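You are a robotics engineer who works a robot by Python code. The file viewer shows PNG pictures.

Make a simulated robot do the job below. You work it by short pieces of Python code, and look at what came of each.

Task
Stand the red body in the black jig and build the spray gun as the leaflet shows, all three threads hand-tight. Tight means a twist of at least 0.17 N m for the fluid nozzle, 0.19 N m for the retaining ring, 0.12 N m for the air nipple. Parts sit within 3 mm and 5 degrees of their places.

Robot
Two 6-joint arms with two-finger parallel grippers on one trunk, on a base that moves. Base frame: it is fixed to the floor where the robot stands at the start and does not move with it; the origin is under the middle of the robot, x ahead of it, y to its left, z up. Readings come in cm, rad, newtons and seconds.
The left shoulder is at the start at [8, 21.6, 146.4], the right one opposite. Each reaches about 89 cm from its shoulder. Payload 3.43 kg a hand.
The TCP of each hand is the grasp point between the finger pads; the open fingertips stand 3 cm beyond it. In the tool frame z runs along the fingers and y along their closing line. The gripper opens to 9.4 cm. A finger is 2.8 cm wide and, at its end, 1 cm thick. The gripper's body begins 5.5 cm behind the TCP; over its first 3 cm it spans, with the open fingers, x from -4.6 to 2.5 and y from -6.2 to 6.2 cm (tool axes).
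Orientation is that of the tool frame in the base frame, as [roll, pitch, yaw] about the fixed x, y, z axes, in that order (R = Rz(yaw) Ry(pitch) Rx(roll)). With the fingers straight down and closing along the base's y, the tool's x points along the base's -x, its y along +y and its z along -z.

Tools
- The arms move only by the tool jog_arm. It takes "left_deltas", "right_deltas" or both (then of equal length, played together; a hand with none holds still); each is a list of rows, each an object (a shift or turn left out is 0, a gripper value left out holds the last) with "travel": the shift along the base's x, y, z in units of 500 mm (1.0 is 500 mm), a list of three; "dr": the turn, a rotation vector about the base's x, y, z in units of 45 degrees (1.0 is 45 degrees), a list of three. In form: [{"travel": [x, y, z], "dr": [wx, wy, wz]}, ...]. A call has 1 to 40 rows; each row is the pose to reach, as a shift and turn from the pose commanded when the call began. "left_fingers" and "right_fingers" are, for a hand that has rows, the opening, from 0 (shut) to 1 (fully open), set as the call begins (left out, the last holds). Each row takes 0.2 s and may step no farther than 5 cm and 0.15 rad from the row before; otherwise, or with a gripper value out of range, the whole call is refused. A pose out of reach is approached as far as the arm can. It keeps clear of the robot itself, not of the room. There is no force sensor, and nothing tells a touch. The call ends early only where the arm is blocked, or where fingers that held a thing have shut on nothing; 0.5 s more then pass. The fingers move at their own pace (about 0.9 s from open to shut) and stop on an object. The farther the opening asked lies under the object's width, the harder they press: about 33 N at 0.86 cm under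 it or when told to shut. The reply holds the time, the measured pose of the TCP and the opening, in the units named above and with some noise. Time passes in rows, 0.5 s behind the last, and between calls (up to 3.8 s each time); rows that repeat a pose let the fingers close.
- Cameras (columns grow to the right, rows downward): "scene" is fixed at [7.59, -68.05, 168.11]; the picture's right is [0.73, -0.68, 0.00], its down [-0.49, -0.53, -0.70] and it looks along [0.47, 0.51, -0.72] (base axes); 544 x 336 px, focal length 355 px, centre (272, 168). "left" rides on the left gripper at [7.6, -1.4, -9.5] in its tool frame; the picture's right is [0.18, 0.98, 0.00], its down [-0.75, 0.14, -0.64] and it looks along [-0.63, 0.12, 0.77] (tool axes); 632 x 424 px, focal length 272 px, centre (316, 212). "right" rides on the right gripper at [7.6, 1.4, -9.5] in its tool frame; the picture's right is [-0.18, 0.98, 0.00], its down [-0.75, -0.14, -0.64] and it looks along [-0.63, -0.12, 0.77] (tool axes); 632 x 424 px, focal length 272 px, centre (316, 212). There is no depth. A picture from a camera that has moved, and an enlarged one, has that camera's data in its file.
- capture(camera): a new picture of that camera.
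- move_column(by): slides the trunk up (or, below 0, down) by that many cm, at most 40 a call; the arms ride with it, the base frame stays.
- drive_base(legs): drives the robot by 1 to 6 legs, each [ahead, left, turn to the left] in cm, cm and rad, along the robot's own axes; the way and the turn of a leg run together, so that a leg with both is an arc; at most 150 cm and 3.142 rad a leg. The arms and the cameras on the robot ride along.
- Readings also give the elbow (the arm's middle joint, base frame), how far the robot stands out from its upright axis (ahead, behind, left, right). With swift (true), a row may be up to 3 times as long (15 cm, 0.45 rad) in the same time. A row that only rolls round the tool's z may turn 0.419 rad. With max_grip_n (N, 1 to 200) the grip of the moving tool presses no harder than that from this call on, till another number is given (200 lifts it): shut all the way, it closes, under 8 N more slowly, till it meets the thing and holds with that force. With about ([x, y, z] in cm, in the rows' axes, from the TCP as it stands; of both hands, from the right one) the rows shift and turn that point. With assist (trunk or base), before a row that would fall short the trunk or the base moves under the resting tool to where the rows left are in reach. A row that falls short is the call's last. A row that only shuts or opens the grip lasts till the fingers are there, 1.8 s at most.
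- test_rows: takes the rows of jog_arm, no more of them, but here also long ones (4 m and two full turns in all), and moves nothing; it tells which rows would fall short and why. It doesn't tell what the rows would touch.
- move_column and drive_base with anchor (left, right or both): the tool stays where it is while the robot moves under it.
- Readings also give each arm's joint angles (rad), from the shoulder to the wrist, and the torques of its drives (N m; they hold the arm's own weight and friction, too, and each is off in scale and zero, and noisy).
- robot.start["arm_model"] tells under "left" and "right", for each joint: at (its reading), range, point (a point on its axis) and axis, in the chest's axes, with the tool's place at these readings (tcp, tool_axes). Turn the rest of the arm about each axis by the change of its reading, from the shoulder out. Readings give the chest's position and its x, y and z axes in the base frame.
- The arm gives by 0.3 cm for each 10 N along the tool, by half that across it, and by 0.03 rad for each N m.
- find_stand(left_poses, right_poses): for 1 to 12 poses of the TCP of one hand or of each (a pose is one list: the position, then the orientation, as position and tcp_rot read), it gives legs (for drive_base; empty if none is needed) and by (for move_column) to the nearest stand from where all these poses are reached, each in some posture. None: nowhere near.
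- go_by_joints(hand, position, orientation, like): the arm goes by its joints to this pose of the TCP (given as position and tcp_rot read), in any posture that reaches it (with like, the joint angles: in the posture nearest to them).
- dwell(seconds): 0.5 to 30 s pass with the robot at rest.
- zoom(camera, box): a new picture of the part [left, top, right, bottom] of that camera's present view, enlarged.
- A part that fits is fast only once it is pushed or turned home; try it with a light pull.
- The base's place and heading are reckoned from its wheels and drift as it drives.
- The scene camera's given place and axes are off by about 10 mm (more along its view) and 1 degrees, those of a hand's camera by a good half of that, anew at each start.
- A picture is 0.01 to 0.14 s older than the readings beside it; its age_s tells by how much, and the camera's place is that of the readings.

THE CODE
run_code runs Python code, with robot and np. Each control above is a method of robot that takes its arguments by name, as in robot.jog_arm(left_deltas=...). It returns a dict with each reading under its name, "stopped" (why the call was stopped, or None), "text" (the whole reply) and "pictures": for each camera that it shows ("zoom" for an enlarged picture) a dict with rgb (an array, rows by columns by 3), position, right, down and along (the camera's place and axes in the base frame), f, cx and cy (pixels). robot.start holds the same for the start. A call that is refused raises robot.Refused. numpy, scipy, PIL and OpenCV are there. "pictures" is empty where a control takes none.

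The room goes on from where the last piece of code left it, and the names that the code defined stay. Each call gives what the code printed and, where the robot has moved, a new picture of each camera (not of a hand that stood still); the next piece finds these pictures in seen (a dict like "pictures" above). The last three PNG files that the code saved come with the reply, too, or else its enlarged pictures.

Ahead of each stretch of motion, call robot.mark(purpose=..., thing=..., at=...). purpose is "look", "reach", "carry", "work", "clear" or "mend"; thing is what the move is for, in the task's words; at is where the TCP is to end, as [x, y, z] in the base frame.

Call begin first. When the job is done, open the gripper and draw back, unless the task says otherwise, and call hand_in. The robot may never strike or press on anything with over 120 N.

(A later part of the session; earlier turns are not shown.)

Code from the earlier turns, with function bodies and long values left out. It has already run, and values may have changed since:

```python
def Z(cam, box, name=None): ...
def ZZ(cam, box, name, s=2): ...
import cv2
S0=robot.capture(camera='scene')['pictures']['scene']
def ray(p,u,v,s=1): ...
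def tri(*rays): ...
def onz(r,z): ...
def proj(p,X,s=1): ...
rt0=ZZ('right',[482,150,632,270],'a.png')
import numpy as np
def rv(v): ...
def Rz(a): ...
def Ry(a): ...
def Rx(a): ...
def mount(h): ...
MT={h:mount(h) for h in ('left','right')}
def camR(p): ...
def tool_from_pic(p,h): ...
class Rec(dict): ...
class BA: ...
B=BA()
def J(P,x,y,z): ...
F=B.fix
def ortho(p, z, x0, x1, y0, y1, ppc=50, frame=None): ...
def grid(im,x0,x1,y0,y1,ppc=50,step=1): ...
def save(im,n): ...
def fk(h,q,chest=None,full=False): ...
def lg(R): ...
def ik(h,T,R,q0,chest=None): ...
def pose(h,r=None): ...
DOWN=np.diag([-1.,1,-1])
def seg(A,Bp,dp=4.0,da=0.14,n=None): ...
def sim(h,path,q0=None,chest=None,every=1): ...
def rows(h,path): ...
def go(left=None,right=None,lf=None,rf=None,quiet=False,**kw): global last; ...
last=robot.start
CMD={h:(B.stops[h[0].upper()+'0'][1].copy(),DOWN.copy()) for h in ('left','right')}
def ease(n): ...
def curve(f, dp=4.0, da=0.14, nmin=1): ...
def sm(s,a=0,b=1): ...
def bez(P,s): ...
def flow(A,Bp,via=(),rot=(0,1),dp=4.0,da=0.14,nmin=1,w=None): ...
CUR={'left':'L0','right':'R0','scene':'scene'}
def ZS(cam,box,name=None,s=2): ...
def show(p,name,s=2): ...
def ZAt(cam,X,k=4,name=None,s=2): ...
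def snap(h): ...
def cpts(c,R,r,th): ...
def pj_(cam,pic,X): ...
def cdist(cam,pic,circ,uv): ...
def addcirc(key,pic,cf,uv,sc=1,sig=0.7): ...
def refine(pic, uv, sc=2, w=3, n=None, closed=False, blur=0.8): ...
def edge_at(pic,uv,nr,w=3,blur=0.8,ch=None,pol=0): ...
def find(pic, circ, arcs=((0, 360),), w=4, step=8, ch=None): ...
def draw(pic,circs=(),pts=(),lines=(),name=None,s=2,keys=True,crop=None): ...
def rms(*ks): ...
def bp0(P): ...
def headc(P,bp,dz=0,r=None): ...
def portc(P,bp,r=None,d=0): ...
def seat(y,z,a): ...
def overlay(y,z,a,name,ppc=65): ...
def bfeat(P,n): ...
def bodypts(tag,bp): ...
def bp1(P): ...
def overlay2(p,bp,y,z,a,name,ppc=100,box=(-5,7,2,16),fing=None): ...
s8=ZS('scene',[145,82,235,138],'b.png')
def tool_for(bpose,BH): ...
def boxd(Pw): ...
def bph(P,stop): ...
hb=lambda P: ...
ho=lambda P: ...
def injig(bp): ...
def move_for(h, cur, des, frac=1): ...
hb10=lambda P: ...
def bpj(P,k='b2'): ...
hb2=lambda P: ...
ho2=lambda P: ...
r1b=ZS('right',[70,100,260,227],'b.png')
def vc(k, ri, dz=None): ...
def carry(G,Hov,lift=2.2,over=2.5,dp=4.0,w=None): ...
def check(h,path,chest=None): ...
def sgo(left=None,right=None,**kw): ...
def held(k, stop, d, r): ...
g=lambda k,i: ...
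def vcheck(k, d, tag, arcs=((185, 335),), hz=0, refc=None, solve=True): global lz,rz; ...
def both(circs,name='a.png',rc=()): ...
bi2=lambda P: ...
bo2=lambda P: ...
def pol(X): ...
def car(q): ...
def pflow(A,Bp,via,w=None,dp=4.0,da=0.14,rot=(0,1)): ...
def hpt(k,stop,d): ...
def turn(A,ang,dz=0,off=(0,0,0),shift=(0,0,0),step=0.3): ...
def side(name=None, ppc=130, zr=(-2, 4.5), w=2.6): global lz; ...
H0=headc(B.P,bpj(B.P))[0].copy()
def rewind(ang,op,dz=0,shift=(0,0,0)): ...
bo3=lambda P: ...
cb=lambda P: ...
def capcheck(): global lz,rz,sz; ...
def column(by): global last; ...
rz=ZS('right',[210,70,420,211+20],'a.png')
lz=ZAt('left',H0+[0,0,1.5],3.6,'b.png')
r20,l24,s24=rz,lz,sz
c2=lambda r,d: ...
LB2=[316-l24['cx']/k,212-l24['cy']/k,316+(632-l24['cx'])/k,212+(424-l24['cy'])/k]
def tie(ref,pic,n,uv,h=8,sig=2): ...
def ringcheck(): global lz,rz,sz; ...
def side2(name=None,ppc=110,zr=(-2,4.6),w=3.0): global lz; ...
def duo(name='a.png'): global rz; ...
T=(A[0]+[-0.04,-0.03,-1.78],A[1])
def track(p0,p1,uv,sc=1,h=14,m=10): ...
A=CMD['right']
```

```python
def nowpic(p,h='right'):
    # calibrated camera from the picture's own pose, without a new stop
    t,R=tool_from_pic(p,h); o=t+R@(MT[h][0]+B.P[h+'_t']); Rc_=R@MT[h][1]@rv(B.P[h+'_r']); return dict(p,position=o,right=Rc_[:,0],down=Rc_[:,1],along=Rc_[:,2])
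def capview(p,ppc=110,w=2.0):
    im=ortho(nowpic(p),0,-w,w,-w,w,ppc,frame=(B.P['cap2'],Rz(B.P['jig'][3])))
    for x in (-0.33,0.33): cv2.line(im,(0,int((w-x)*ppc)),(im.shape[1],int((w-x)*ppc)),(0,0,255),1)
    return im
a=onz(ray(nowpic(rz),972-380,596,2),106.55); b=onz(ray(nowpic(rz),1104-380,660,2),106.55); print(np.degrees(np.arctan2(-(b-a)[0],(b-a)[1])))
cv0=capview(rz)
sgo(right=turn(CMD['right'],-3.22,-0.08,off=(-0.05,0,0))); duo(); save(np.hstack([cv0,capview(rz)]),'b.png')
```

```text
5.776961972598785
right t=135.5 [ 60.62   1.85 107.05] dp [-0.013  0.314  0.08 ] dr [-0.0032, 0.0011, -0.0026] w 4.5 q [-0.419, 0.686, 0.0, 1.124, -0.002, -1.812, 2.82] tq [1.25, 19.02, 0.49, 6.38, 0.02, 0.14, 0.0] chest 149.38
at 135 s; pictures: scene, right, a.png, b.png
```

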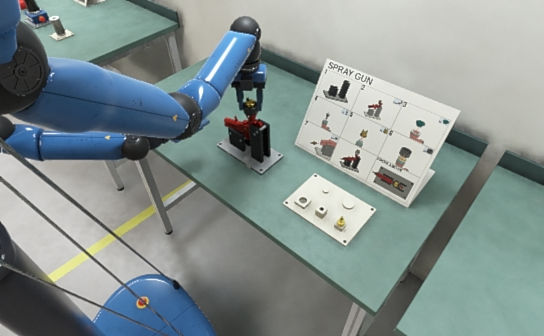

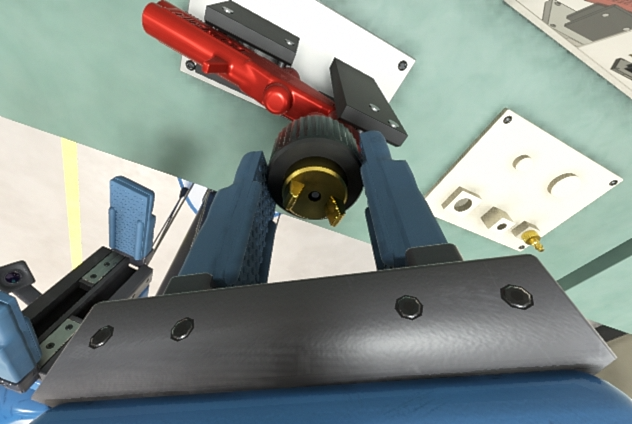

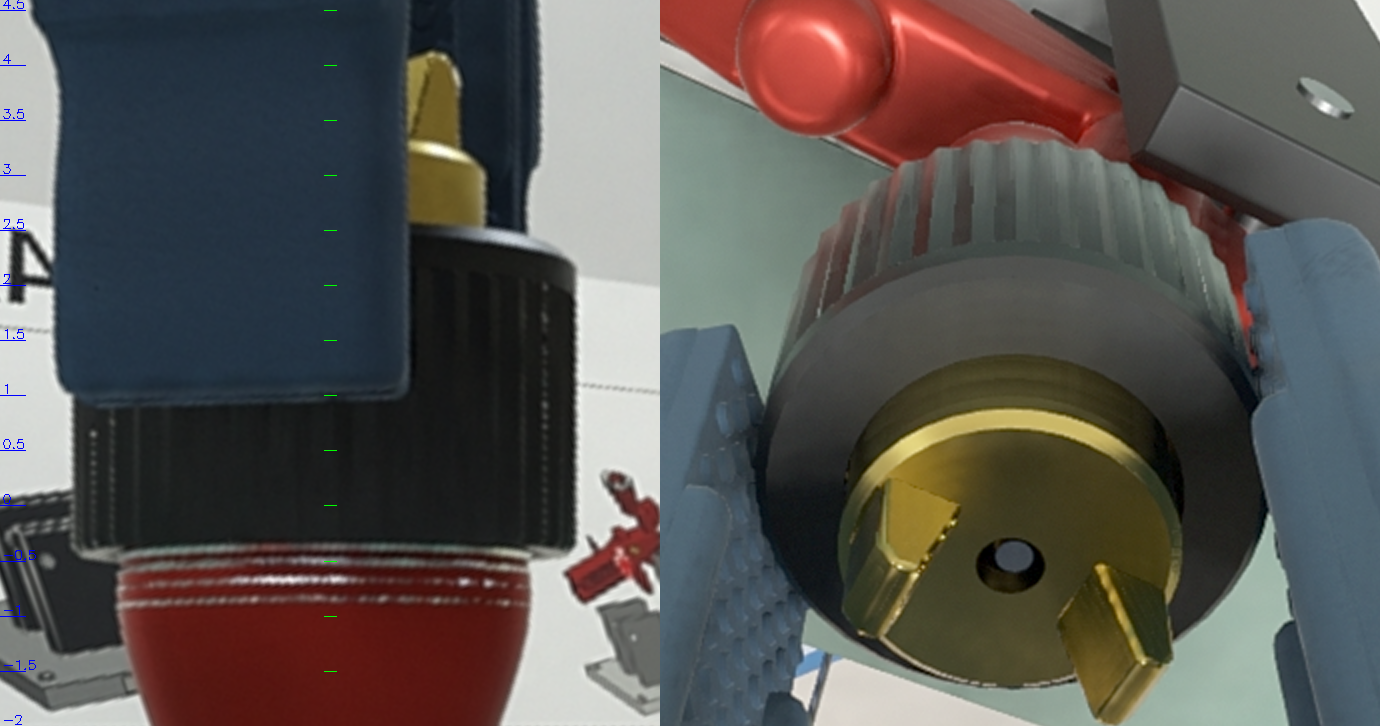

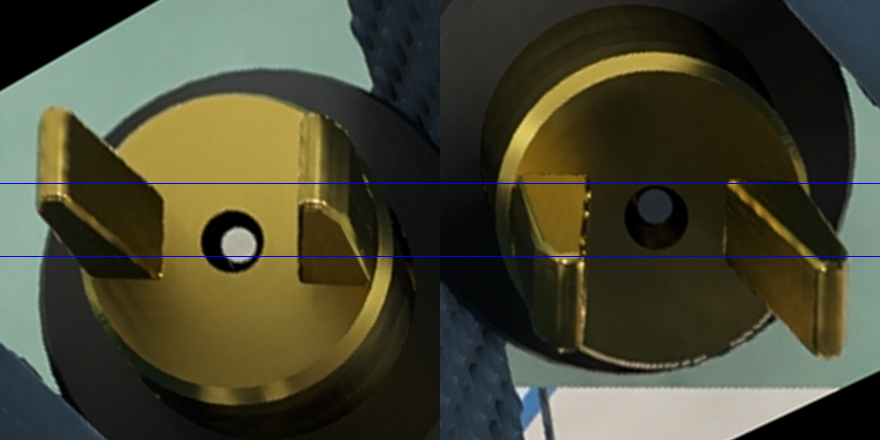

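```python
A=CMD['right']; cen=A[0]+A[1]@np.array([-0.05,0,0])
rewind(5.65,5.7,0.1,cen-A[0]+[0,0.02,0])
ia=side2(); cv0=capview(ZS('right',[250,150,380,237]))
go(right=[CMD['right']],rf=0,max_grip_n=10)
sgo(right=turn(CMD['right'],-5.65,-0.14,shift=(0,0,-0.12)))
ib=side2(); save(np.hstack([ia,ib]),'a.png'); save(np.hstack([cv0,capview(ZS('right',[250,150,380,237]))]),'b.png')
```

```text
right t=139.9 [ 60.55   1.59 106.9 ] dp [-0.046  0.068 -0.17 ] dr [0.0043, 0.0025, 0.0066] w 5.7 q [-0.415, 0.681, 0.0, 1.133, 0.005, -1.813, -2.838] tq [0.15, 19.95, 0.11, 7.17, 0.09, 0.02, 0.02] chest 149.36
right t=141.2 [ 60.45   1.71 106.96] dp [-0.146  0.188 -0.11 ] dr [0.0019, 0.0062, -0.0044] w 4.56 q [-0.415, 0.682, 0.0, 1.129, 0.005, -1.813, -2.829] tq [0.51, 21.33, 0.16, 7.52, 0.05, 0.21, 0.02] chest 149.36
right t=145.8 [ 60.46   1.8  106.82] dp [-0.136  0.278  0.01 ] dr [0.0042, 0.0052, 0.0004] w 4.56 q [-0.417, 0.682, 0.0, 1.122, 0.003, -1.808, 2.819] tq [0.19, 20.15, 0.24, 6.58, 0.16, 0.08, 0.08] chest 149.42
at 146 s; pictures: scene, right, a.png, b.png
```

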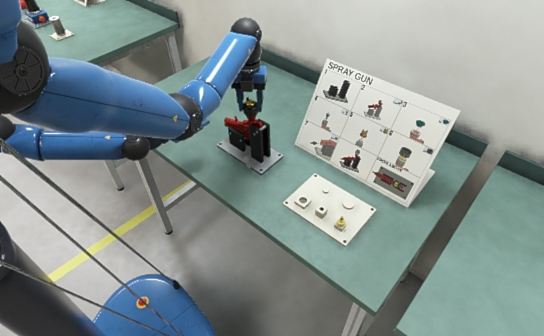

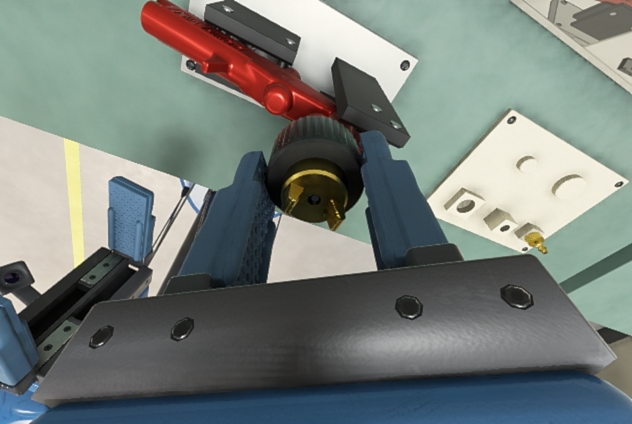

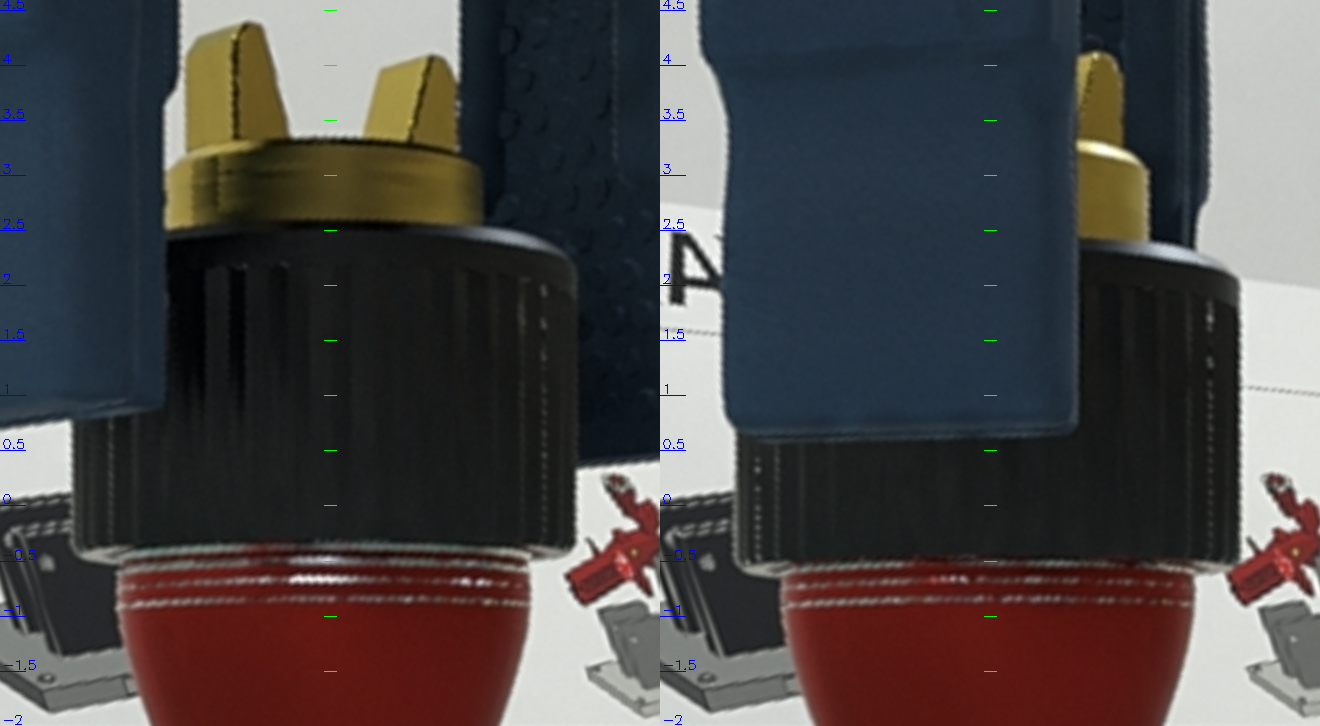

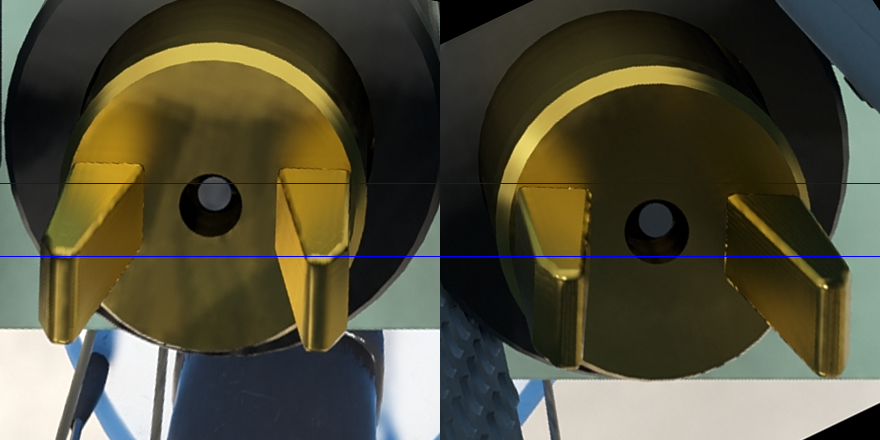

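```python
rewind(5.65,5.7,0.15)
go(right=[CMD['right']],rf=0); k0=ZS('right',[262,100,368,171])
sgo(right=turn(CMD['right'],-5.65,-0.14,shift=(0,0,-0.13))); k1=ZS('right',[262,100,368,171])
ib=side2(); cv1=capview(ZS('right',[250,150,380,237]))
gm=lambda im:(255*(im/255.)**0.6).astype(np.uint8)
save(np.hstack([ib,np.vstack([cv1,gm(k0['rgb'][70:213,96:536]),gm(k1['rgb'][70:213,96:536])])]),'a.png')
```

```text
right t=150.3 [ 60.56   1.73 106.96] dp [-0.036  0.208 -0.   ] dr [0.0035, 0.0014, -0.0024] w 5.66 q [-0.415, 0.682, 0.0, 1.124, 0.005, -1.808, -2.833] tq [0.3, 20.68, 0.62, 6.65, 0.16, 0.13, 0.0] chest 149.42
right t=151.8 [ 60.56   1.76 106.95] dp [-0.036  0.238 -0.01 ] dr [0.0032, 0.0034, 0.0016] w 4.49 q [-0.415, 0.684, 0.0, 1.122, 0.005, -1.808, -2.834] tq [-0.09, 20.66, 0.2, 6.83, 0.09, 0.14, 0.05] chest 149.42
right t=156.4 [ 60.45   1.79 106.79] dp [-0.146  0.268  0.1  ] dr [0.0022, -0.0048, -0.0006] w 4.47 q [-0.419, 0.677, 0.0, 1.131, 0.0, -1.801, 2.819] tq [1.17, 17.01, 0.43, 5.9, -0.17, -0.25, 0.02] chest 149.42
at 156 s; pictures: scene, a.png
```

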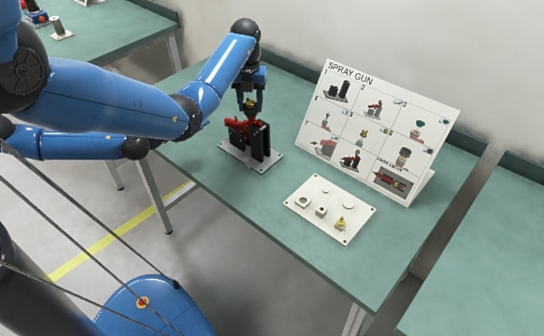

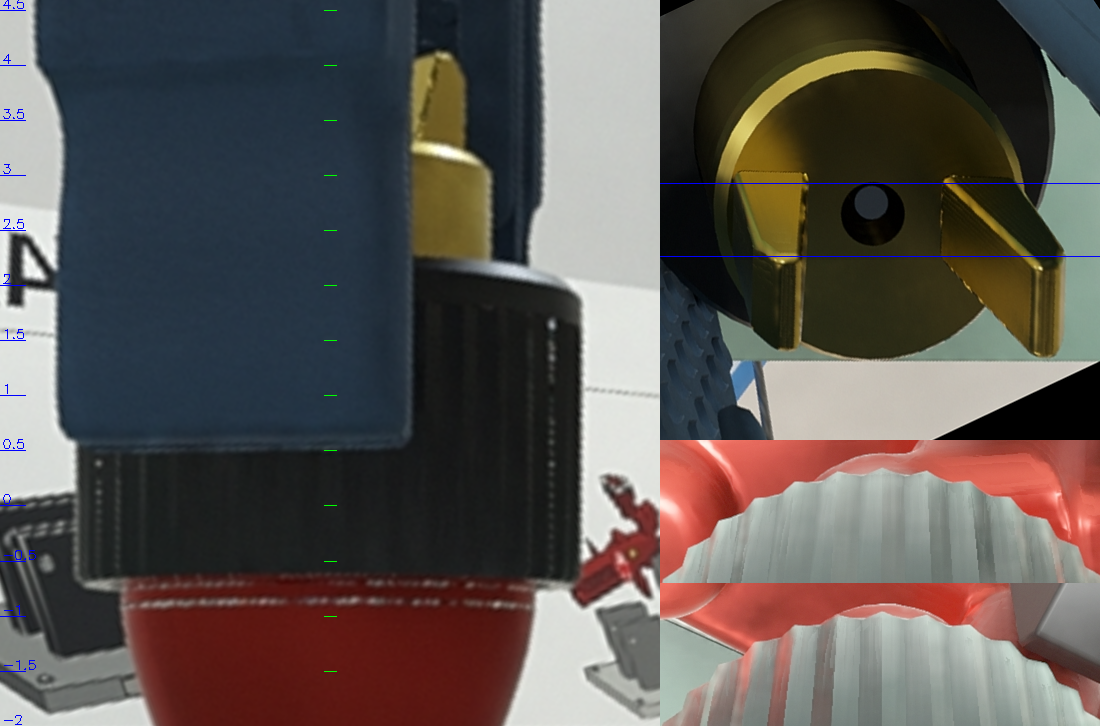

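```python
rewind(5.65,5.7,0.15,(0,0.02,0))
go(right=[CMD['right']],rf=0); k0=ZS('right',[262,100,368,171]); ks=[k0]; cvs=[]
for i in range(3):
    sgo(right=turn(CMD['right'],-0.8,-0.02,shift=(0,0,-0.1 if i==0 else 0),step=0.27)); ks.append(ZS('right',[262,100,368,171])); cvs.append(capview(ZS('right',[250,150,380,237])))
    if last['right_joint torques'][6]>0.14: break
save(np.vstack([gm(k['rgb'][70:190,96:536]) for k in ks]),'a.png'); save(np.hstack(cvs),'b.png')
```

```text
right t=160.6 [ 60.45   1.68 106.81] dp [-0.146  0.138 -0.03 ] dr [-0.0019, 0.0028, -0.0004] w 5.69 q [-0.419, 0.679, 0.0, 1.127, 0.0, -1.81, -2.831] tq [0.51, 19.79, -0.19, 7.71, 0.16, 0.08, 0.01] chest 149.42
right t=162.0 [ 60.4    1.62 106.72] dp [-0.196  0.078 -0.12 ] dr [0.0027, -0.0007, 0.0016] w 4.58 q [-0.417, 0.675, 0.0, 1.136, 0.002, -1.808, -2.831] tq [0.27, 19.17, 0.31, 6.87, 0.32, 0.18, -0.07] chest 149.42
right t=163.1 [ 60.41   1.65 106.7 ] dp [-0.186  0.108 -0.02 ] dr [-0.0006, -0.0047, -0.0074] w 4.58 q [-0.421, 0.677, 0.0, 1.133, -0.002, -1.806, -2.025] tq [-0.97, 18.66, 0.27, 5.9, 0.55, 0.22, 0.1] chest 149.42
right t=164.0 [ 60.49   1.79 106.63] dp [-0.106  0.248 -0.07 ] dr [-0.0036, -0.0049, 0.0026] w 4.58 q [-0.419, 0.681, 0.0, 1.126, -0.003, -1.805, -1.234] tq [-0.06, 17.65, 0.37, 6.66, 0.18, -0.1, 0.16] chest 149.42
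at 164 s; pictures: scene, right, a.png, b.png
```

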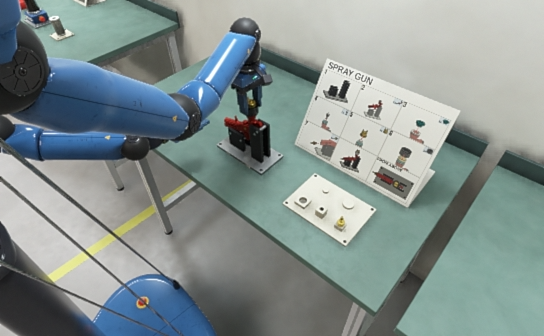

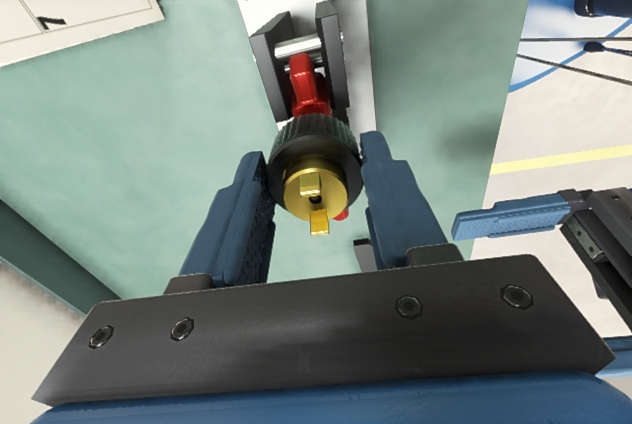

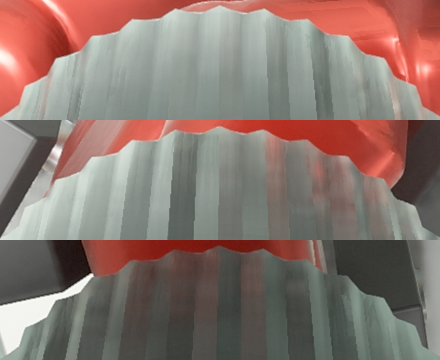

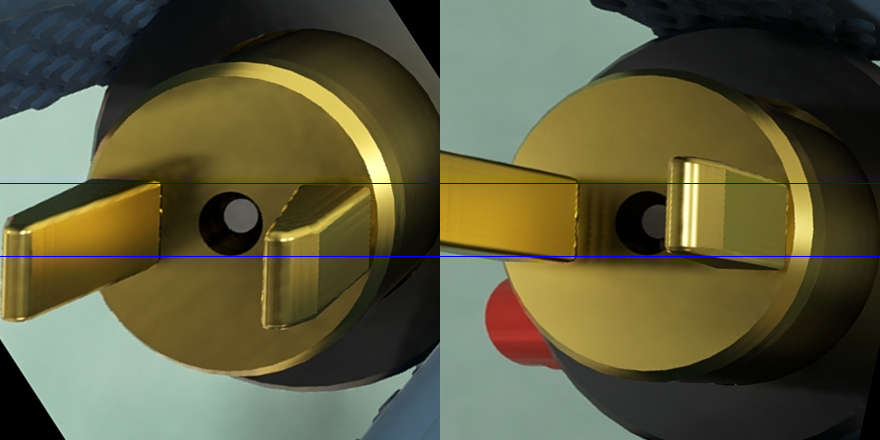

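```python
ks=[ks[-1]]; cvs=[cvs[-1]]
sgo(right=turn(CMD['right'],-0.08,0,step=0.04)); ks.append(ZS('right',[262,100,368,171])); cvs.append(capview(ZS('right',[250,150,380,237])))
save(np.vstack([gm(k['rgb'][70:190,96:536]) for k in ks]),'a.png'); save(np.hstack(cvs),'b.png'); side2('c.png');
```

```text
right t=164.7 [ 60.49   1.76 106.59] dp [-0.106  0.218 -0.11 ] dr [-0.003, -0.0026, 0.0016] w 4.58 q [-0.421, 0.681, 0.0, 1.124, -0.005, -1.805, -1.154] tq [-0.04, 19.03, 0.27, 5.78, 0.17, 0.25, 0.09] chest 149.42
at 165 s; pictures: scene, right, a.png, b.png, c.png
```

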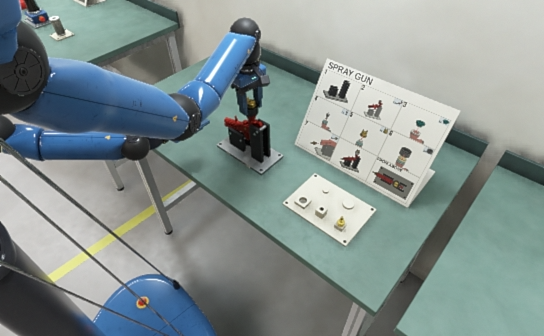

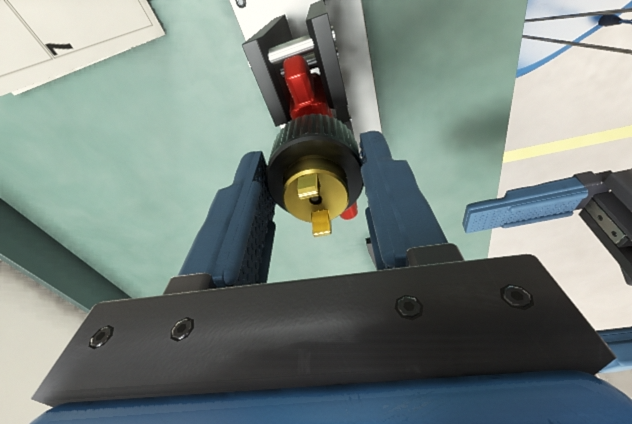

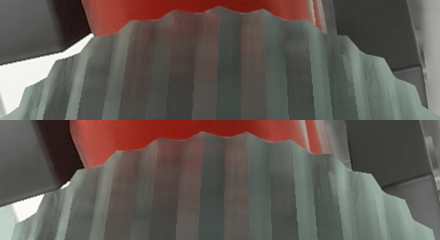

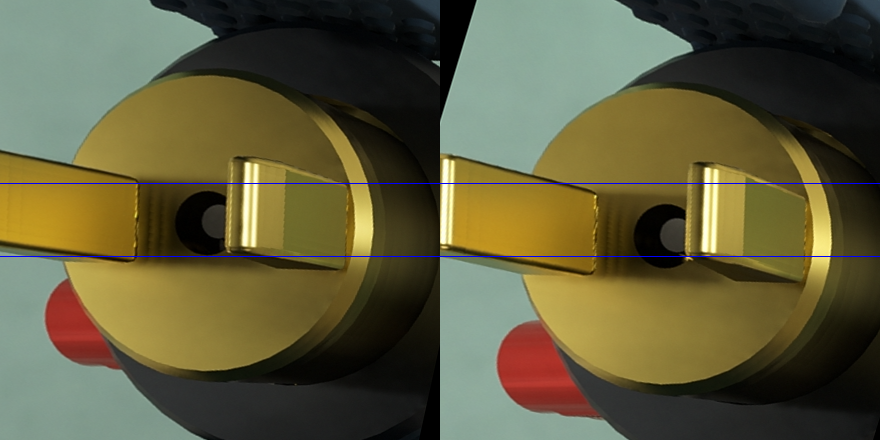

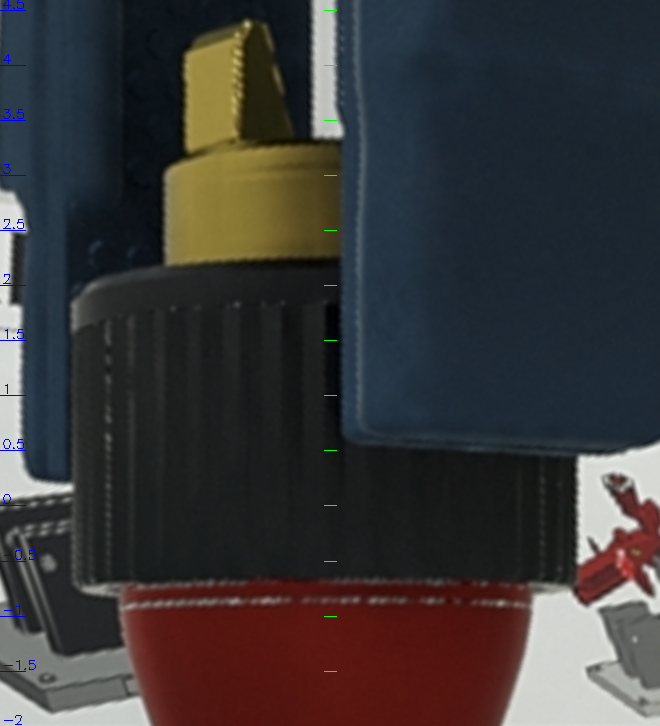

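```python
ks=[ks[-1]]; cvs=[]
go(right=[CMD['right']],rf=0,max_grip_n=24,quiet=True)
for i in range(4):
    sgo(right=turn(CMD['right'],-0.06,0,step=0.03)); ks.append(ZS('right',[262,100,368,171])); cvs.append(capview(ZS('right',[250,150,380,237])))
    if last['right_joint torques'][6]>0.36: break
save(np.vstack([gm(k['rgb'][70:190,96:536]) for k in ks]),'a.png'); save(np.hstack(cvs),'b.png')
```

```text
right t=166.0 [ 60.48   1.78 106.58] dp [-0.116  0.238 -0.12 ] dr [0.0009, -0.0016, 0.0056] w 4.5 q [-0.419, 0.679, 0.0, 1.127, -0.002, -1.805, -1.096] tq [-0.05, 20.01, 0.46, 6.93, 0.04, -0.01, 0.15] chest 149.42
right t=166.8 [ 60.45   1.77 106.58] dp [-0.146  0.228 -0.12 ] dr [-0.0005, -0.0046, 0.0086] w 4.47 q [-0.419, 0.675, 0.0, 1.133, -0.002, -1.806, -1.042] tq [1.11, 18.89, 0.63, 6.8, -0.12, -0.12, 0.2] chest 149.42
right t=167.5 [ 60.47   1.78 106.58] dp [-0.126  0.238 -0.12 ] dr [-0.0022, -0.0012, 0.0086] w 4.47 q [-0.419, 0.679, 0.0, 1.126, -0.002, -1.803, -0.981] tq [0.4, 18.77, 0.76, 5.89, 0.14, 0.15, 0.23] chest 149.43
right t=168.2 [ 60.48   1.79 106.58] dp [-0.116  0.248 -0.12 ] dr [-0.0013, -0.0013, 0.0106] w 4.47 q [-0.419, 0.681, 0.0, 1.124, -0.002, -1.805, -0.922] tq [0.13, 18.89, 0.12, 5.74, 0.12, 0.1, 0.33] chest 149.42
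at 168 s; pictures: scene, right, a.png, b.png
```

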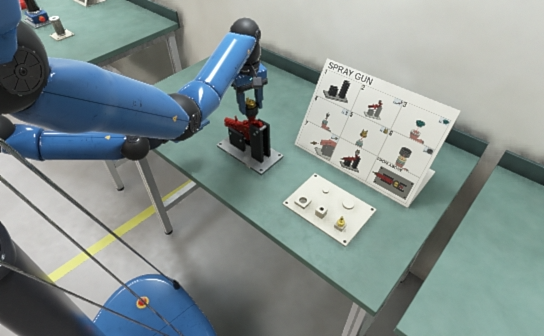

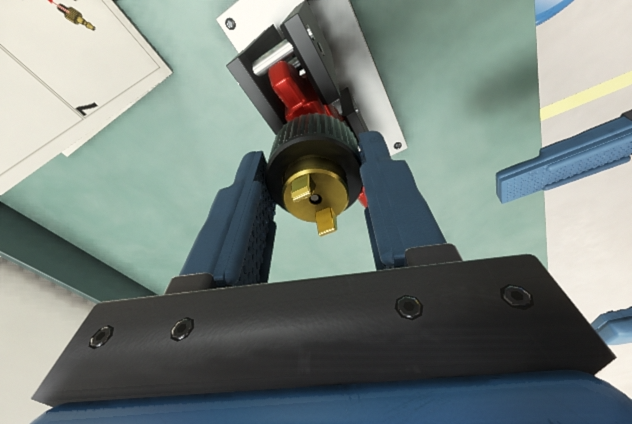

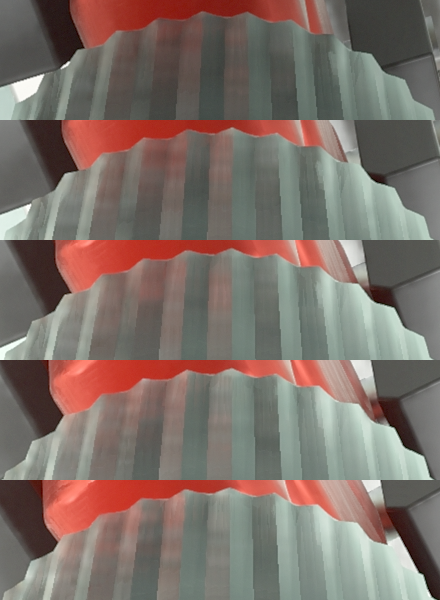

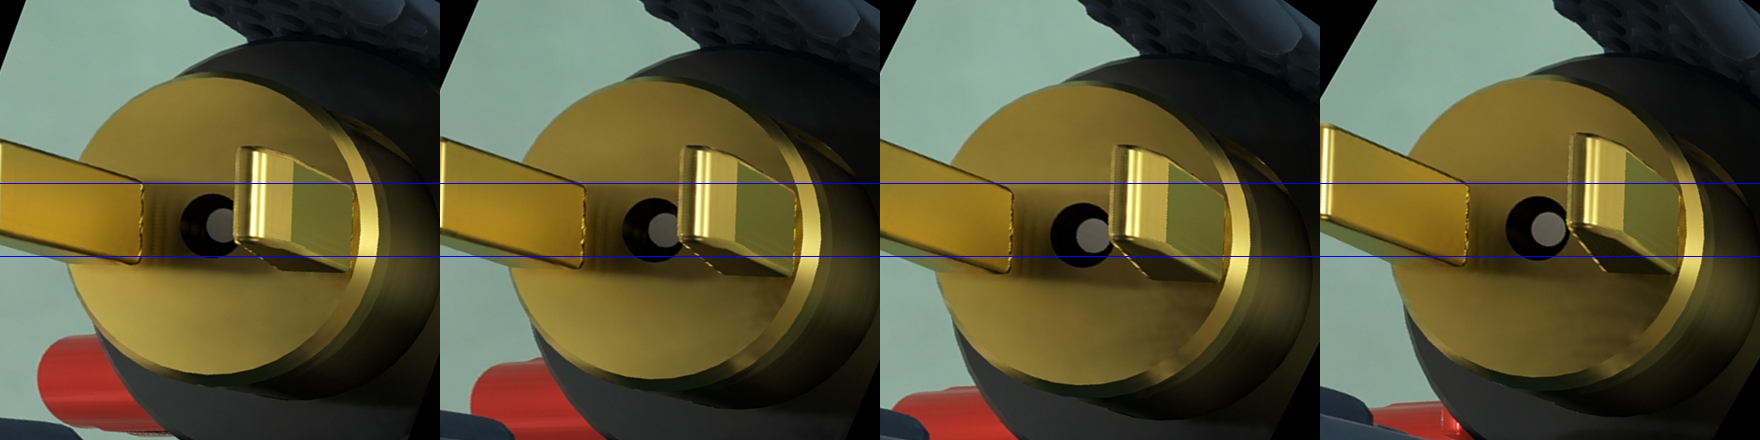

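```python
sgo(right=turn(CMD['right'],-0.06,0,step=0.03)); ks=[ks[-1],ZS('right',[262,100,368,171])]
save(np.vstack([gm(k['rgb'][70:190,96:536]) for k in ks]+[capview(ZS('right',[250,150,380,237]))]),'a.png')
# nipple geometry on the tray
B.par('nip',[*B.P['p_niptop'],0.45,1.05,-2.1,-3.2]); B.extra['nipt']=lambda P:(P['nip'][:3]-P['p_niptop'])/0.005
addcirc('nip_t',r1b,vc('nip',3),refine(r1b,[(327,622),(335,606),(360,603),(392,615),(408,642),(400,660),(378,665),(345,652)],w=2))
addcirc('nip_c',r1b,vc('nip',4,5),refine(r1b,[(370,466),(390,449),(425,442),(465,448),(500,464),(535,490),(558,523),(566,555),(560,575)],w=2))
addcirc('nip_b',r1b,vc('nip',4,6),refine(r1b,[(450,390),(480,384),(520,391),(560,410),(590,437),(608,468),(613,495)],w=2))
addcirc('nip_c0',rt0,vc('nip',4,5),refine(rt0,[(690,555),(705,527),(740,503),(780,489),(820,488),(841,500),(845,518),(835,538)],w=2))
addcirc('nip_b0',rt0,vc('nip',4,6),refine(rt0,[(640,493),(660,467),(695,446),(735,434),(770,435)],w=2))
B.solve(iters=6); B.show('nip','p_nb1'); rms('nip_t','nip_c','nip_b','nip_c0','nip_b0')
print('table edge',[onz(ray(F(S0),*uv),85.08) for uv in ((106,111),(200,187),(262,229))], 'rest',[onz(ray(F(s8),*uv,2),86.45) for uv in ((293,347),(570,510),(638,510),(690,472))])
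```

```text
right t=168.8 [ 60.41   1.76 106.85] dp [-0.186  0.218  0.15 ] dr [-0.0027, -0.0019, 0.0126] w 4.49 q [-0.419, 0.679, 0.0, 1.127, -0.003, -1.805, -0.864] tq [0.99, 17.44, 0.36, 5.71, 0.05, -0.2, 0.35] chest 149.42
cost 482.8 nobs 518 it 5
nip [58.7265, -37.1713, 90.4091, 0.3696, 1.0089, -1.9954, -3.1859] +- [0.0209, 0.0212, 0.0275, 0.0055, 0.006, 0.0134, 0.015]
p_nb1 [57.3726, -36.0781, 87.1659] +- [0.027, 0.0268, 0.0391]
nip_t 8 rms px 0.31 | nip_c 9 rms px 0.67 | nip_b 7 rms px 0.41 | nip_c0 8 rms px 0.34 | nip_b0 5 rms px 0.07 | 
table edge [array([34.255, 59.333, 85.08 ]), array([38.883,  1.838, 85.08 ]), array([ 42.773, -22.857,  85.08 ])] rest [array([51.509, 41.085, 86.45 ]), array([53.394, 28.115, 86.45 ]), array([54.906, 26.699, 86.45 ]), array([57.113, 27.152, 86.45 ])]
at 169 s; pictures: scene, right, a.png
```

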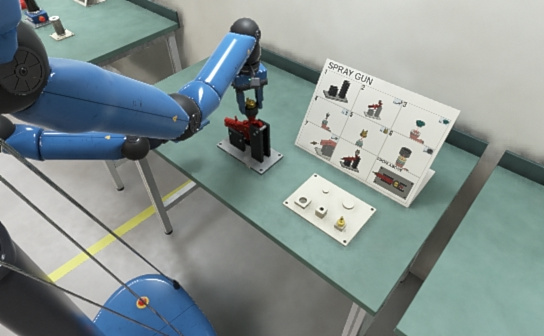

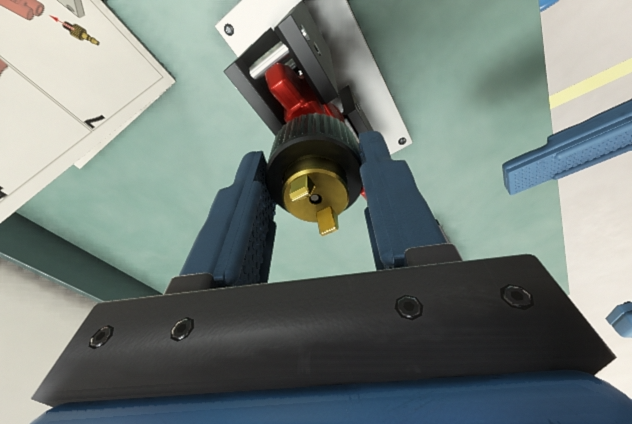

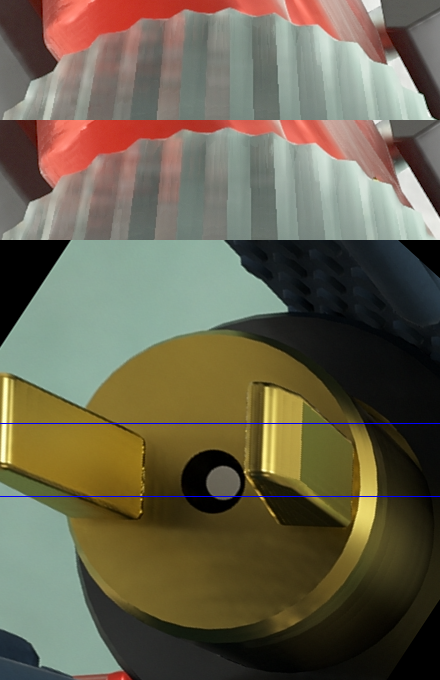

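```python
import itertools
def boxpts(lo,hi,n=3): return np.array(list(itertools.product(*[np.linspace(a,b,n) for a,b in zip(lo,hi)])))
def sph(c,r):
    v=np.random.RandomState(0).randn(150,3); v/=np.linalg.norm(v,axis=1)[:,None]; return np.array(c)+r*v
def handpts(h,w):
    cm=MT[h][0]+boxpts([-1.7,-1.7,-3.2],[1.7,1.7,0.3])@MT[h][1].T
    P=[boxpts([-2.5,-5.1,-10.6],[2.5,5.1,-5.5]),boxpts([-4.6,-1.8,-10.6],[-2.4,1.8,-5.5]),cm,sph([0,0,-15.5],4.2),sph([0,0,-20.5],5.0)]
    for s in (1,-1): P+=[boxpts([-1.5,s*w/2,-5.5],[1.5,s*(w/2+1.5),0.7]),boxpts([-1.4,s*w/2,0.7],[1.4,s*(w/2+1.0),3.0])]
    return np.vstack(P)
def bd(P,c,yaw,lo,hi):
    q=(P-c)@Rz(yaw); return np.linalg.norm(np.maximum(0,np.maximum(np.array(lo)-q,q-np.array(hi))),axis=1).min()
def clear(h,T,w):
    P=T[0]+handpts(h,w)@T[1].T; j=B.P['jig']
    return dict(table=P[P[:,0]>34][:,2].min()-85.08 if (P[:,0]>34).any() else 99,rest=bd(P,np.array([54.3,33.9,85.08]),0.1,[-2.4,-7.4,0],[2.7,7.6,1.4]),plate=bd(P,j[:3],j[3],[-5.5,-10.5,-1.2],[5.5,10.5,0.35]),cheek=min(bd(P,j[:3],j[3],[-2.3,0.6,0],[2.3,7.2,7]),bd(P,j[:3],j[3],[-2.3,-7.6,0],[2.3,0.4,21.5])))
Pc,Rbj=bpj(B.P); aout=Rbj[:,1]
def nip_in_tool(al,s=0.3,m=0.2):
    n=np.array([-np.sin(al),0,np.cos(al)]); rad=np.array([np.cos(al),0,np.sin(al)])
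    return np.array([-1.4,0,2.9])+n*m-rad*s,n,rad      # centre of the collar's front face, axis toward the thread, radial
def tool_at(al,face,nw,radw,ct=None):
    c,n,rad=nip_in_tool(al); c=c if ct is None else ct
    R=np.c_[nw,radw,np.cross(nw,radw)]@np.c_[n,rad,np.cross(n,rad)].T; return face-R@c,R
def at_port(al,phi,d,Pc=Pc,Rb=Rbj,ct=None):
    return tool_at(al,Pc+Rb[:,1]*d,-Rb[:,1],-(Rb[:,2]*np.cos(phi)+Rb[:,0]*np.sin(phi)),ct)
NF=B.P['nip'][:3]+[0,0,-3.2]
for ald in (60,68,75):
    al=np.radians(ald)
    for ch in (142,138,134,130):
        chest=[0.05,-0.1,ch]; res=[]
        for sg in (-1,1):
            q=np.array([0.05,0.6,0,1.1,0.8,-1.6,-1.5]); ok=None
            for ph in range(0,100,2):
                T=at_port(al,np.radians(sg*ph-10),0.5); q,e,m=ik('left',*T,q,chest); c=clear('left',T,3.2)
                if e>1e-3 or m<0.04 or q[3]<0.5 or min(c.values())<0.9 or abs(q[5])<0.3: why=(round(m,2),round(q[3],2),round(q[5],2),min(c,key=c.get),round(min(c.values()),1)); break
                ok=sg*ph-10
            res.append((ok,[x if isinstance(x,str) else float(x) for x in why]))
        pk=[]
        for psi in (-20,-35,-50):
            T=tool_at(al,NF,np.array([0,0,-1.]),np.array([np.cos(np.radians(psi)),np.sin(np.radians(psi)),0])); q,e,m=ik('left',*T,[-0.9,0.7,0,0.8,-0.5,-0.6,-2.6],chest); pk.append((round(float(e),2),np.round(q[3:],2).tolist()))
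        print(ald,ch,res,pk)
```

```text
60 142 [(-64, [0.28, 1.44, -0.67, 'rest', 0.8]), (22, [0.3, 0.34, -1.7, 'plate', 3.0])] [(0.29, [-0.01, -1.23, -0.38, -1.54]), (0.2, [0.25, -0.92, -0.18, -2.06]), (0.11, [0.17, 0.77, -0.01, -3.92])]
60 138 [(-64, [0.48, 1.6, -0.69, 'rest', 0.8]), (28, [0.17, 0.37, -1.84, 'plate', 2.8])] [(0.15, [-0.06, -1.38, -0.46, -1.4]), (0.11, [0.26, -0.95, -0.25, -2.04]), (0.04, [0.14, -8.7, 0.03, 5.55])]
60 134 [(-64, [0.66, 1.74, -0.74, 'rest', 0.8]), (16, [0.03, 1.06, -1.97, 'plate', 3.1])] [(0.08, [0.09, -1.24, -0.54, -1.58]), (0.0, [0.44, -0.84, -0.38, -2.17]), (0.0, [0.58, 0.06, -0.31, -3.21])]
60 130 [(-64, [0.71, 1.86, -0.79, 'rest', 0.8]), (6, [0.03, 1.37, -1.98, 'plate', 3.4])] [(0.0, [0.36, -1.05, -0.66, -1.83]), (0.0, [0.74, -0.56, -0.55, -2.48]), (0.0, [0.81, 0.04, -0.49, -3.18])]
68 142 [(-72, [-0.01, 1.46, -0.39, 'table', 1.4]), (24, [0.27, 0.3, -1.71, 'plate', 3.2])] [(0.26, [0.44, -1.47, -0.44, -1.4]), (0.16, [0.28, -1.8, -0.28, -1.2]), (0.14, [0.28, -0.03, 0.13, -3.13])]
68 138 [(-76, [0.02, 1.57, -0.36, 'table', 0.8]), (28, [0.12, 0.47, -1.89, 'plate', 3.1])] [(0.18, [0.31, -1.46, -0.51, -1.4]), (0.13, [0.17, -2.17, -0.26, -0.83]), (0.05, [-0.04, 0.0, 0.26, -3.15])]
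68 134 [(-76, [0.38, 1.72, -0.37, 'table', 0.8]), (10, [0.03, 1.24, -1.97, 'cheek', 3.6])] [(0.1, [0.23, -1.46, -0.58, -1.4]), (0.0, [0.39, -1.43, -0.31, -1.59]), (0.0, [0.56, 0.17, -0.11, -3.32])]
68 130 [(-76, [0.68, 1.85, -0.42, 'table', 0.8]), (0, [0.04, 1.51, -1.97, 'cheek', 3.7])] [(0.0, [0.22, -1.43, -0.63, -1.45]), (0.0, [0.74, -0.85, -0.42, -2.2]), (0.0, [0.82, 0.06, -0.3, -3.21])]
75 142 [(-66, [0.79, 1.58, -0.29, 'plate', 2.5]), (24, [0.24, 0.45, -1.77, 'plate', 3.4])] [(0.25, [0.22, -1.86, -0.58, -0.99]), (0.27, [0.01, -2.81, -0.46, -0.17]), (0.16, [0.09, -0.02, 0.39, -3.13])]
75 138 [(-70, [0.87, 1.69, -0.27, 'plate', 2.5]), (30, [0.18, 0.27, -1.83, 'plate', 3.2])] [(0.2, [-0.05, -2.09, -0.6, -0.73]), (0.19, [0.19, -2.5, -0.39, -0.51]), (0.07, [-0.0, -0.02, 0.4, -3.13])]
75 134 [(-74, [0.78, 1.79, -0.26, 'table', 1.8]), (6, [0.03, 1.36, -1.98, 'cheek', 3.6])] [(0.1, [0.48, -1.6, -0.59, -1.34]), (0.02, [-0.0, -2.37, -0.45, -0.62]), (0.0, [0.43, -0.16, 0.13, -2.99])]
75 130 [(-78, [0.69, 1.88, -0.25, 'table', 1.1]), (-4, [0.04, 1.61, -1.97, 'cheek', 3.7])] [(0.02, [0.5, -1.48, -0.64, -1.47]), (0.0, [0.68, -1.33, -0.34, -1.73]), (0.0, [0.77, 0.18, -0.11, -3.33])]
at 169 s; pictures: none, as the robot has not moved
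```

```python
def rng(al,chest):
    res=[]
    for sg in (-1,1):
        q=np.array([0.05,0.4,0,1.1,0.5,-1.5,-1.5]); ok=None
        for ph in range(0,100,3):
            T=at_port(al,np.radians(sg*ph-10),0.5); q,e,m=ik('left',*T,q,chest); c=clear('left',T,3.2)
            why='reach' if (e>1e-3 or q[3]<0.6) else 'lim' if m<0.06 else min(c,key=c.get) if min(c.values())<1.0 else 'sing' if abs(q[5])<0.3 else None
            if why: break
            ok=sg*ph-10
        res.append((ok,why))
    return res
def pick_ok(al,chest):
    pk=[]
    for psi in (-10,-20,-30,-40):
        T=tool_at(al,NF,np.array([0,0,-1.]),np.array([np.cos(np.radians(psi)),np.sin(np.radians(psi)),0])); q,e,m=ik('left',*T,[-1.1,0.6,0,0.9,-1.3,-0.6,-1.7],chest)
        if e<1e-3 and m>0.06 and q[3]>0.55: pk.append(psi)
    return pk
for ald in (62,68):
  for bx,by in ((12,0),(16,0),(16,10),(12,22),(16,30)):
    print(ald,(bx,by),[(ch,rng(np.radians(ald),[bx,by,ch]),pick_ok(np.radians(ald),[bx,by,ch])) for ch in (149,145,141,137)])
```

```text
62 (12, 0) [(149, [(-61, 'lim'), (35, 'reach')], []), (145, [(-64, 'lim'), (20, 'lim')], []), (141, [(-67, 'rest'), (11, 'lim')], [-40]), (137, [(-67, 'rest'), (2, 'lim')], [-20, -30, -40])]
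62 (16, 0) [(149, [(-58, 'lim'), (26, 'lim')], []), (145, [(-64, 'lim'), (14, 'lim')], []), (141, [(-67, 'lim'), (8, 'lim')], [-30, -40]), (137, [(-67, 'rest'), (-1, 'lim')], [-20, -30, -40])]
62 (16, 10) [(149, [(-52, 'sing'), (47, 'reach')], []), (145, [(-55, 'sing'), (32, 'lim')], []), (141, [(-58, 'sing'), (23, 'lim')], []), (137, [(-61, 'sing'), (14, 'lim')], [])]
62 (12, 22) [(149, [(-43, 'sing'), (35, 'reach')], []), (145, [(-49, 'sing'), (41, 'reach')], []), (141, [(-58, 'sing'), (50, 'reach')], []), (137, [(-67, 'rest'), (44, 'lim')], [])]
62 (16, 30) [(149, [(-67, 'rest'), (38, 'reach')], []), (145, [(-67, 'rest'), (44, 'reach')], []), (141, [(-67, 'rest'), (53, 'reach')], []), (137, [(-67, 'rest'), (59, 'reach')], [])]
68 (12, 0) [(149, [(-61, 'lim'), (38, 'reach')], []), (145, [(-67, 'lim'), (17, 'lim')], []), (141, [(-70, 'lim'), (8, 'lim')], [-40]), (137, [(-76, 'lim'), (-1, 'lim')], [-30, -40])]
68 (16, 0) [(149, [(-61, 'lim'), (23, 'lim')], []), (145, [(-64, 'lim'), (14, 'lim')], []), (141, [(-70, 'lim'), (5, 'lim')], [-30, -40]), (137, [(-73, 'lim'), (-1, 'lim')], [-20, -30, -40])]
68 (16, 10) [(149, [(-49, 'sing'), (47, 'reach')], []), (145, [(-52, 'sing'), (29, 'lim')], []), (141, [(-55, 'sing'), (17, 'lim')], []), (137, [(-61, 'sing'), (11, 'lim')], [])]
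68 (12, 22) [(149, [(-76, 'table'), (35, 'reach')], []), (145, [(-76, 'table'), (41, 'reach')], []), (141, [(-76, 'table'), (47, 'reach')], []), (137, [(-76, 'table'), (35, 'lim')], [])]
68 (16, 30) [(149, [(-76, 'table'), (35, 'reach')], []), (145, [(-76, 'table'), (44, 'reach')], []), (141, [(-76, 'table'), (50, 'reach')], []), (137, [(-76, 'table'), (56, 'reach')], [])]
at 169 s; pictures: none, as the robot has not moved
```

```python
AL=np.radians(66); psi=np.radians(-38); CH=131.0; dzc=last['chest position'][2]-CH
Tp=tool_at(AL,NF,np.array([0,0,-1.]),np.array([np.cos(psi),np.sin(psi),0]))
A=CMD['right']; A1=(A[0]+[0,0,4.5],A[1])
Pr=(np.array([36,-56,108.]),Rz(np.radians(-50))@Ry(-np.radians(22))@Rz(np.radians(45))@DOWN); a,b=pol(A1[0]),pol(Pr[0])
pr=[(A[0]+[0,0,1.8],A[1]),A1]+pflow(A1,Pr,[[a[0]*0.7+b[0]*0.3,57,112]],dp=4.6); print(len(pr),check('right',pr))
Hl=(Tp[0]-Tp[1][:,2]*2.0+[0,0,dzc+2.0],Tp[1]); A=CMD['left']
pl_=flow(A,Hl,via=[[47,-12,109]],dp=4.2,da=0.13); q=sim('left',pl_,every=2); print([round(min(clear('left',T,8.5).values()),1) for T in pl_])
print(robot.test_rows(right_deltas=rows('right',pr))['text'])
q=sim('left',[Tp],q,[0.05,-0.1,CH])
P=Tp[0]+handpts('left',3.4)@Tp[1].T; print('lowest',np.sort(P[:,2])[:8],'nozzle block',bd(P,np.array([58.0,-30.74,85.88]),0.11,[-1.25,-1.25,0],[1.25,1.25,2.5]),'baffle block',bd(P,np.array([57.2,-24.24,85.88]),0.11,[-1.8,-1.8,0],[1.8,1.8,1.15]))
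for ch in (136,137,138,139): print(ch,[np.round(ik('left',*at_port(AL,np.radians(ph),1.0),[0.05,0.4,0,1.1,1.0,-1.2,-1.5],[0.05,-0.1,ch])[0][3:],2).tolist() for ph in (-72,-66,16,20,24)])
print([clear('left',at_port(AL,np.radians(ph),0.3),3.2) for ph in (-66,-70,-73)])
```

```text
19 (np.float64(0.08722565646941027), np.float64(7.745658876169467e-06), array([ 0.891,  0.11 ,  0.   ,  2.001,  0.007, -1.728, -0.802]))
0 [ 47.3  10.2 105. ] [-0.61 -0.31  0.    1.71 -1.78 -0.72  0.44] err 0.000 mg 0.84 elb [  2.  26. 114.] wr [ 27.   8. 105.]
2 [ 47.4   5.1 105.9] [-0.71 -0.27  0.    1.69 -1.8  -0.71  0.24] err 0.000 mg 0.88 elb [  3.  25. 113.] wr [ 27.   5. 105.]
4 [ 47.7  -0.6 106.8] [-0.78 -0.2   0.    1.66 -1.79 -0.66 -0.02] err 0.000 mg 0.91 elb [  5.  24. 113.] wr [ 27.   2. 106.]
6 [ 48.4  -6.3 107.7] [-0.83 -0.12  0.    1.63 -1.71 -0.58 -0.33] err 0.000 mg 0.94 elb [  7.  22. 113.] wr [ 29.  -1. 107.]
8 [ 49.3 -11.9 108.5] [-0.86 -0.03  0.    1.59 -1.54 -0.49 -0.73] err 0.000 mg 0.98 elb [ 10.  20. 113.] wr [ 30.  -4. 109.]
10 [ 50.5 -17.5 109.2] [-0.89  0.08  0.    1.53 -1.25 -0.44 -1.23] err 0.000 mg 0.98 elb [ 12.  16. 114.] wr [ 32.  -8. 111.]
12 [ 51.9 -23.2 109.9] [-0.9   0.22  0.    1.43 -0.92 -0.44 -1.77] err 0.000 mg 0.96 elb [ 15.  13. 115.] wr [ 35. -13. 114.]
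14 [ 53.7 -28.8 110.5] [-0.92  0.39  0.    1.27 -0.66 -0.48 -2.22] err 0.000 mg 0.78 elb [ 18.   8. 117.] wr [ 38. -17. 116.]
16 [ 55.5 -33.8 111. ] [-0.93  0.57  0.    1.05 -0.53 -0.52 -2.52] err 0.000 mg 0.48 elb [ 21.   3. 121.] wr [ 40. -22. 119.]
17 [ 55.9 -35.  111.1] [-0.94  0.62  0.    0.98 -0.51 -0.52 -2.57] err 0.000 mg 0.43 elb [ 22.   2. 122.] wr [ 41. -23. 119.]
[np.float64(8.6), np.float64(7.8), np.float64(7.3), np.float64(7.0), np.float64(6.8), np.float64(6.6), np.float64(6.3), np.float64(6.2), np.float64(6.9), np.float64(8.6), np.float64(10.3), np.float64(12.2), np.float64(14.1), np.float64(16.0), np.float64(18.3), np.float64(20.2), np.float64(21.6), np.float64(22.5)]
every row is in reach
0 [ 57.3 -36.1  89.9] [-0.93  0.71  0.    0.72 -0.69 -0.38 -2.37] err 0.000 mg 0.63 elb [ 24.   0. 106.] wr [ 43. -25.  98.]
lowest [87.368 87.368 87.368 87.368 87.368 87.368 87.836 87.836] nozzle block 1.0934862835709254 baffle block 3.5002877077342367
136 [[1.69, 1.25, -0.5, -2.51], [1.73, 1.04, -0.61, -2.26], [1.08, 0.69, -1.95, -1.43], [0.98, 0.69, -1.97, -1.43], [0.85, 0.69, -1.98, -1.44]]
137 [[1.65, 1.31, -0.5, -2.57], [1.7, 1.08, -0.6, -2.31], [1.05, 0.69, -1.92, -1.45], [0.94, 0.68, -1.94, -1.45], [0.81, 0.68, -1.95, -1.46]]
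138 [[1.61, 1.36, -0.49, -2.64], [1.66, 1.12, -0.58, -2.36], [1.01, 0.68, -1.9, -1.47], [0.9, 0.67, -1.91, -1.47], [0.76, 0.67, -1.92, -1.49]]
139 [[1.58, 1.42, -0.48, -2.71], [1.63, 1.17, -0.57, -2.41], [0.98, 0.67, -1.87, -1.49], [0.86, 0.67, -1.89, -1.5], [0.71, 0.66, -1.89, -1.51]]
[{'table': np.float64(2.340725458830306), 'rest': np.float64(2.276133798151036), 'plate': np.float64(2.4192378243249864), 'cheek': np.float64(2.952553563351331)}, {'table': np.float64(1.782317907412505), 'rest': np.float64(1.9629341185859317), 'plate': np.float64(2.413901685970924), 'cheek': np.float64(2.942845088009393)}, {'table': np.float64(1.3663426639021594), 'rest': np.float64(1.750513403365038), 'plate': np.float64(2.418714047057327), 'cheek': np.float64(2.937600110523614)}]
at 169 s; pictures: scene
```

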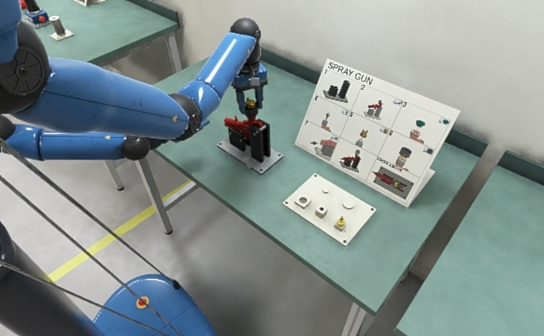

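```python
robot.mark(purpose='clear',thing='retaining ring',at=Pr[0].tolist())
go(right=[CMD['right']],rf=6.5,quiet=True)
sgo(right=pr,rf=9.4)
snap('left'); s27=ZS('scene',[203,90,293,146],'a.png',3); l27=ZAt('left',Pc+[0,-1,0.5],4,'b.png',1); side2('c.png');
```

```text
right t=173.8 [ 35.86 -55.69 107.9 ] dp [-0.14  0.31 -0.1 ] dr [-0.0003, -0.0009, 0.0038] w 9.38 q [0.892, 0.096, 0.0, 2.018, 0.009, -1.731, -0.805] tq [-0.46, 10.13, 0.25, 6.39, 0.15, 0.64, 0.02] chest 149.42
L27 est-cmd [-0.122  0.12  -0.039] [0.0012, 0.0022, -0.003] | [[-0.16, 0.08, -0.03], [-0.05, 0.15, -0.08], [-0.18, 0.14, 0.03]]
at 174 s; pictures: scene, right, a.png, b.png, c.png
```

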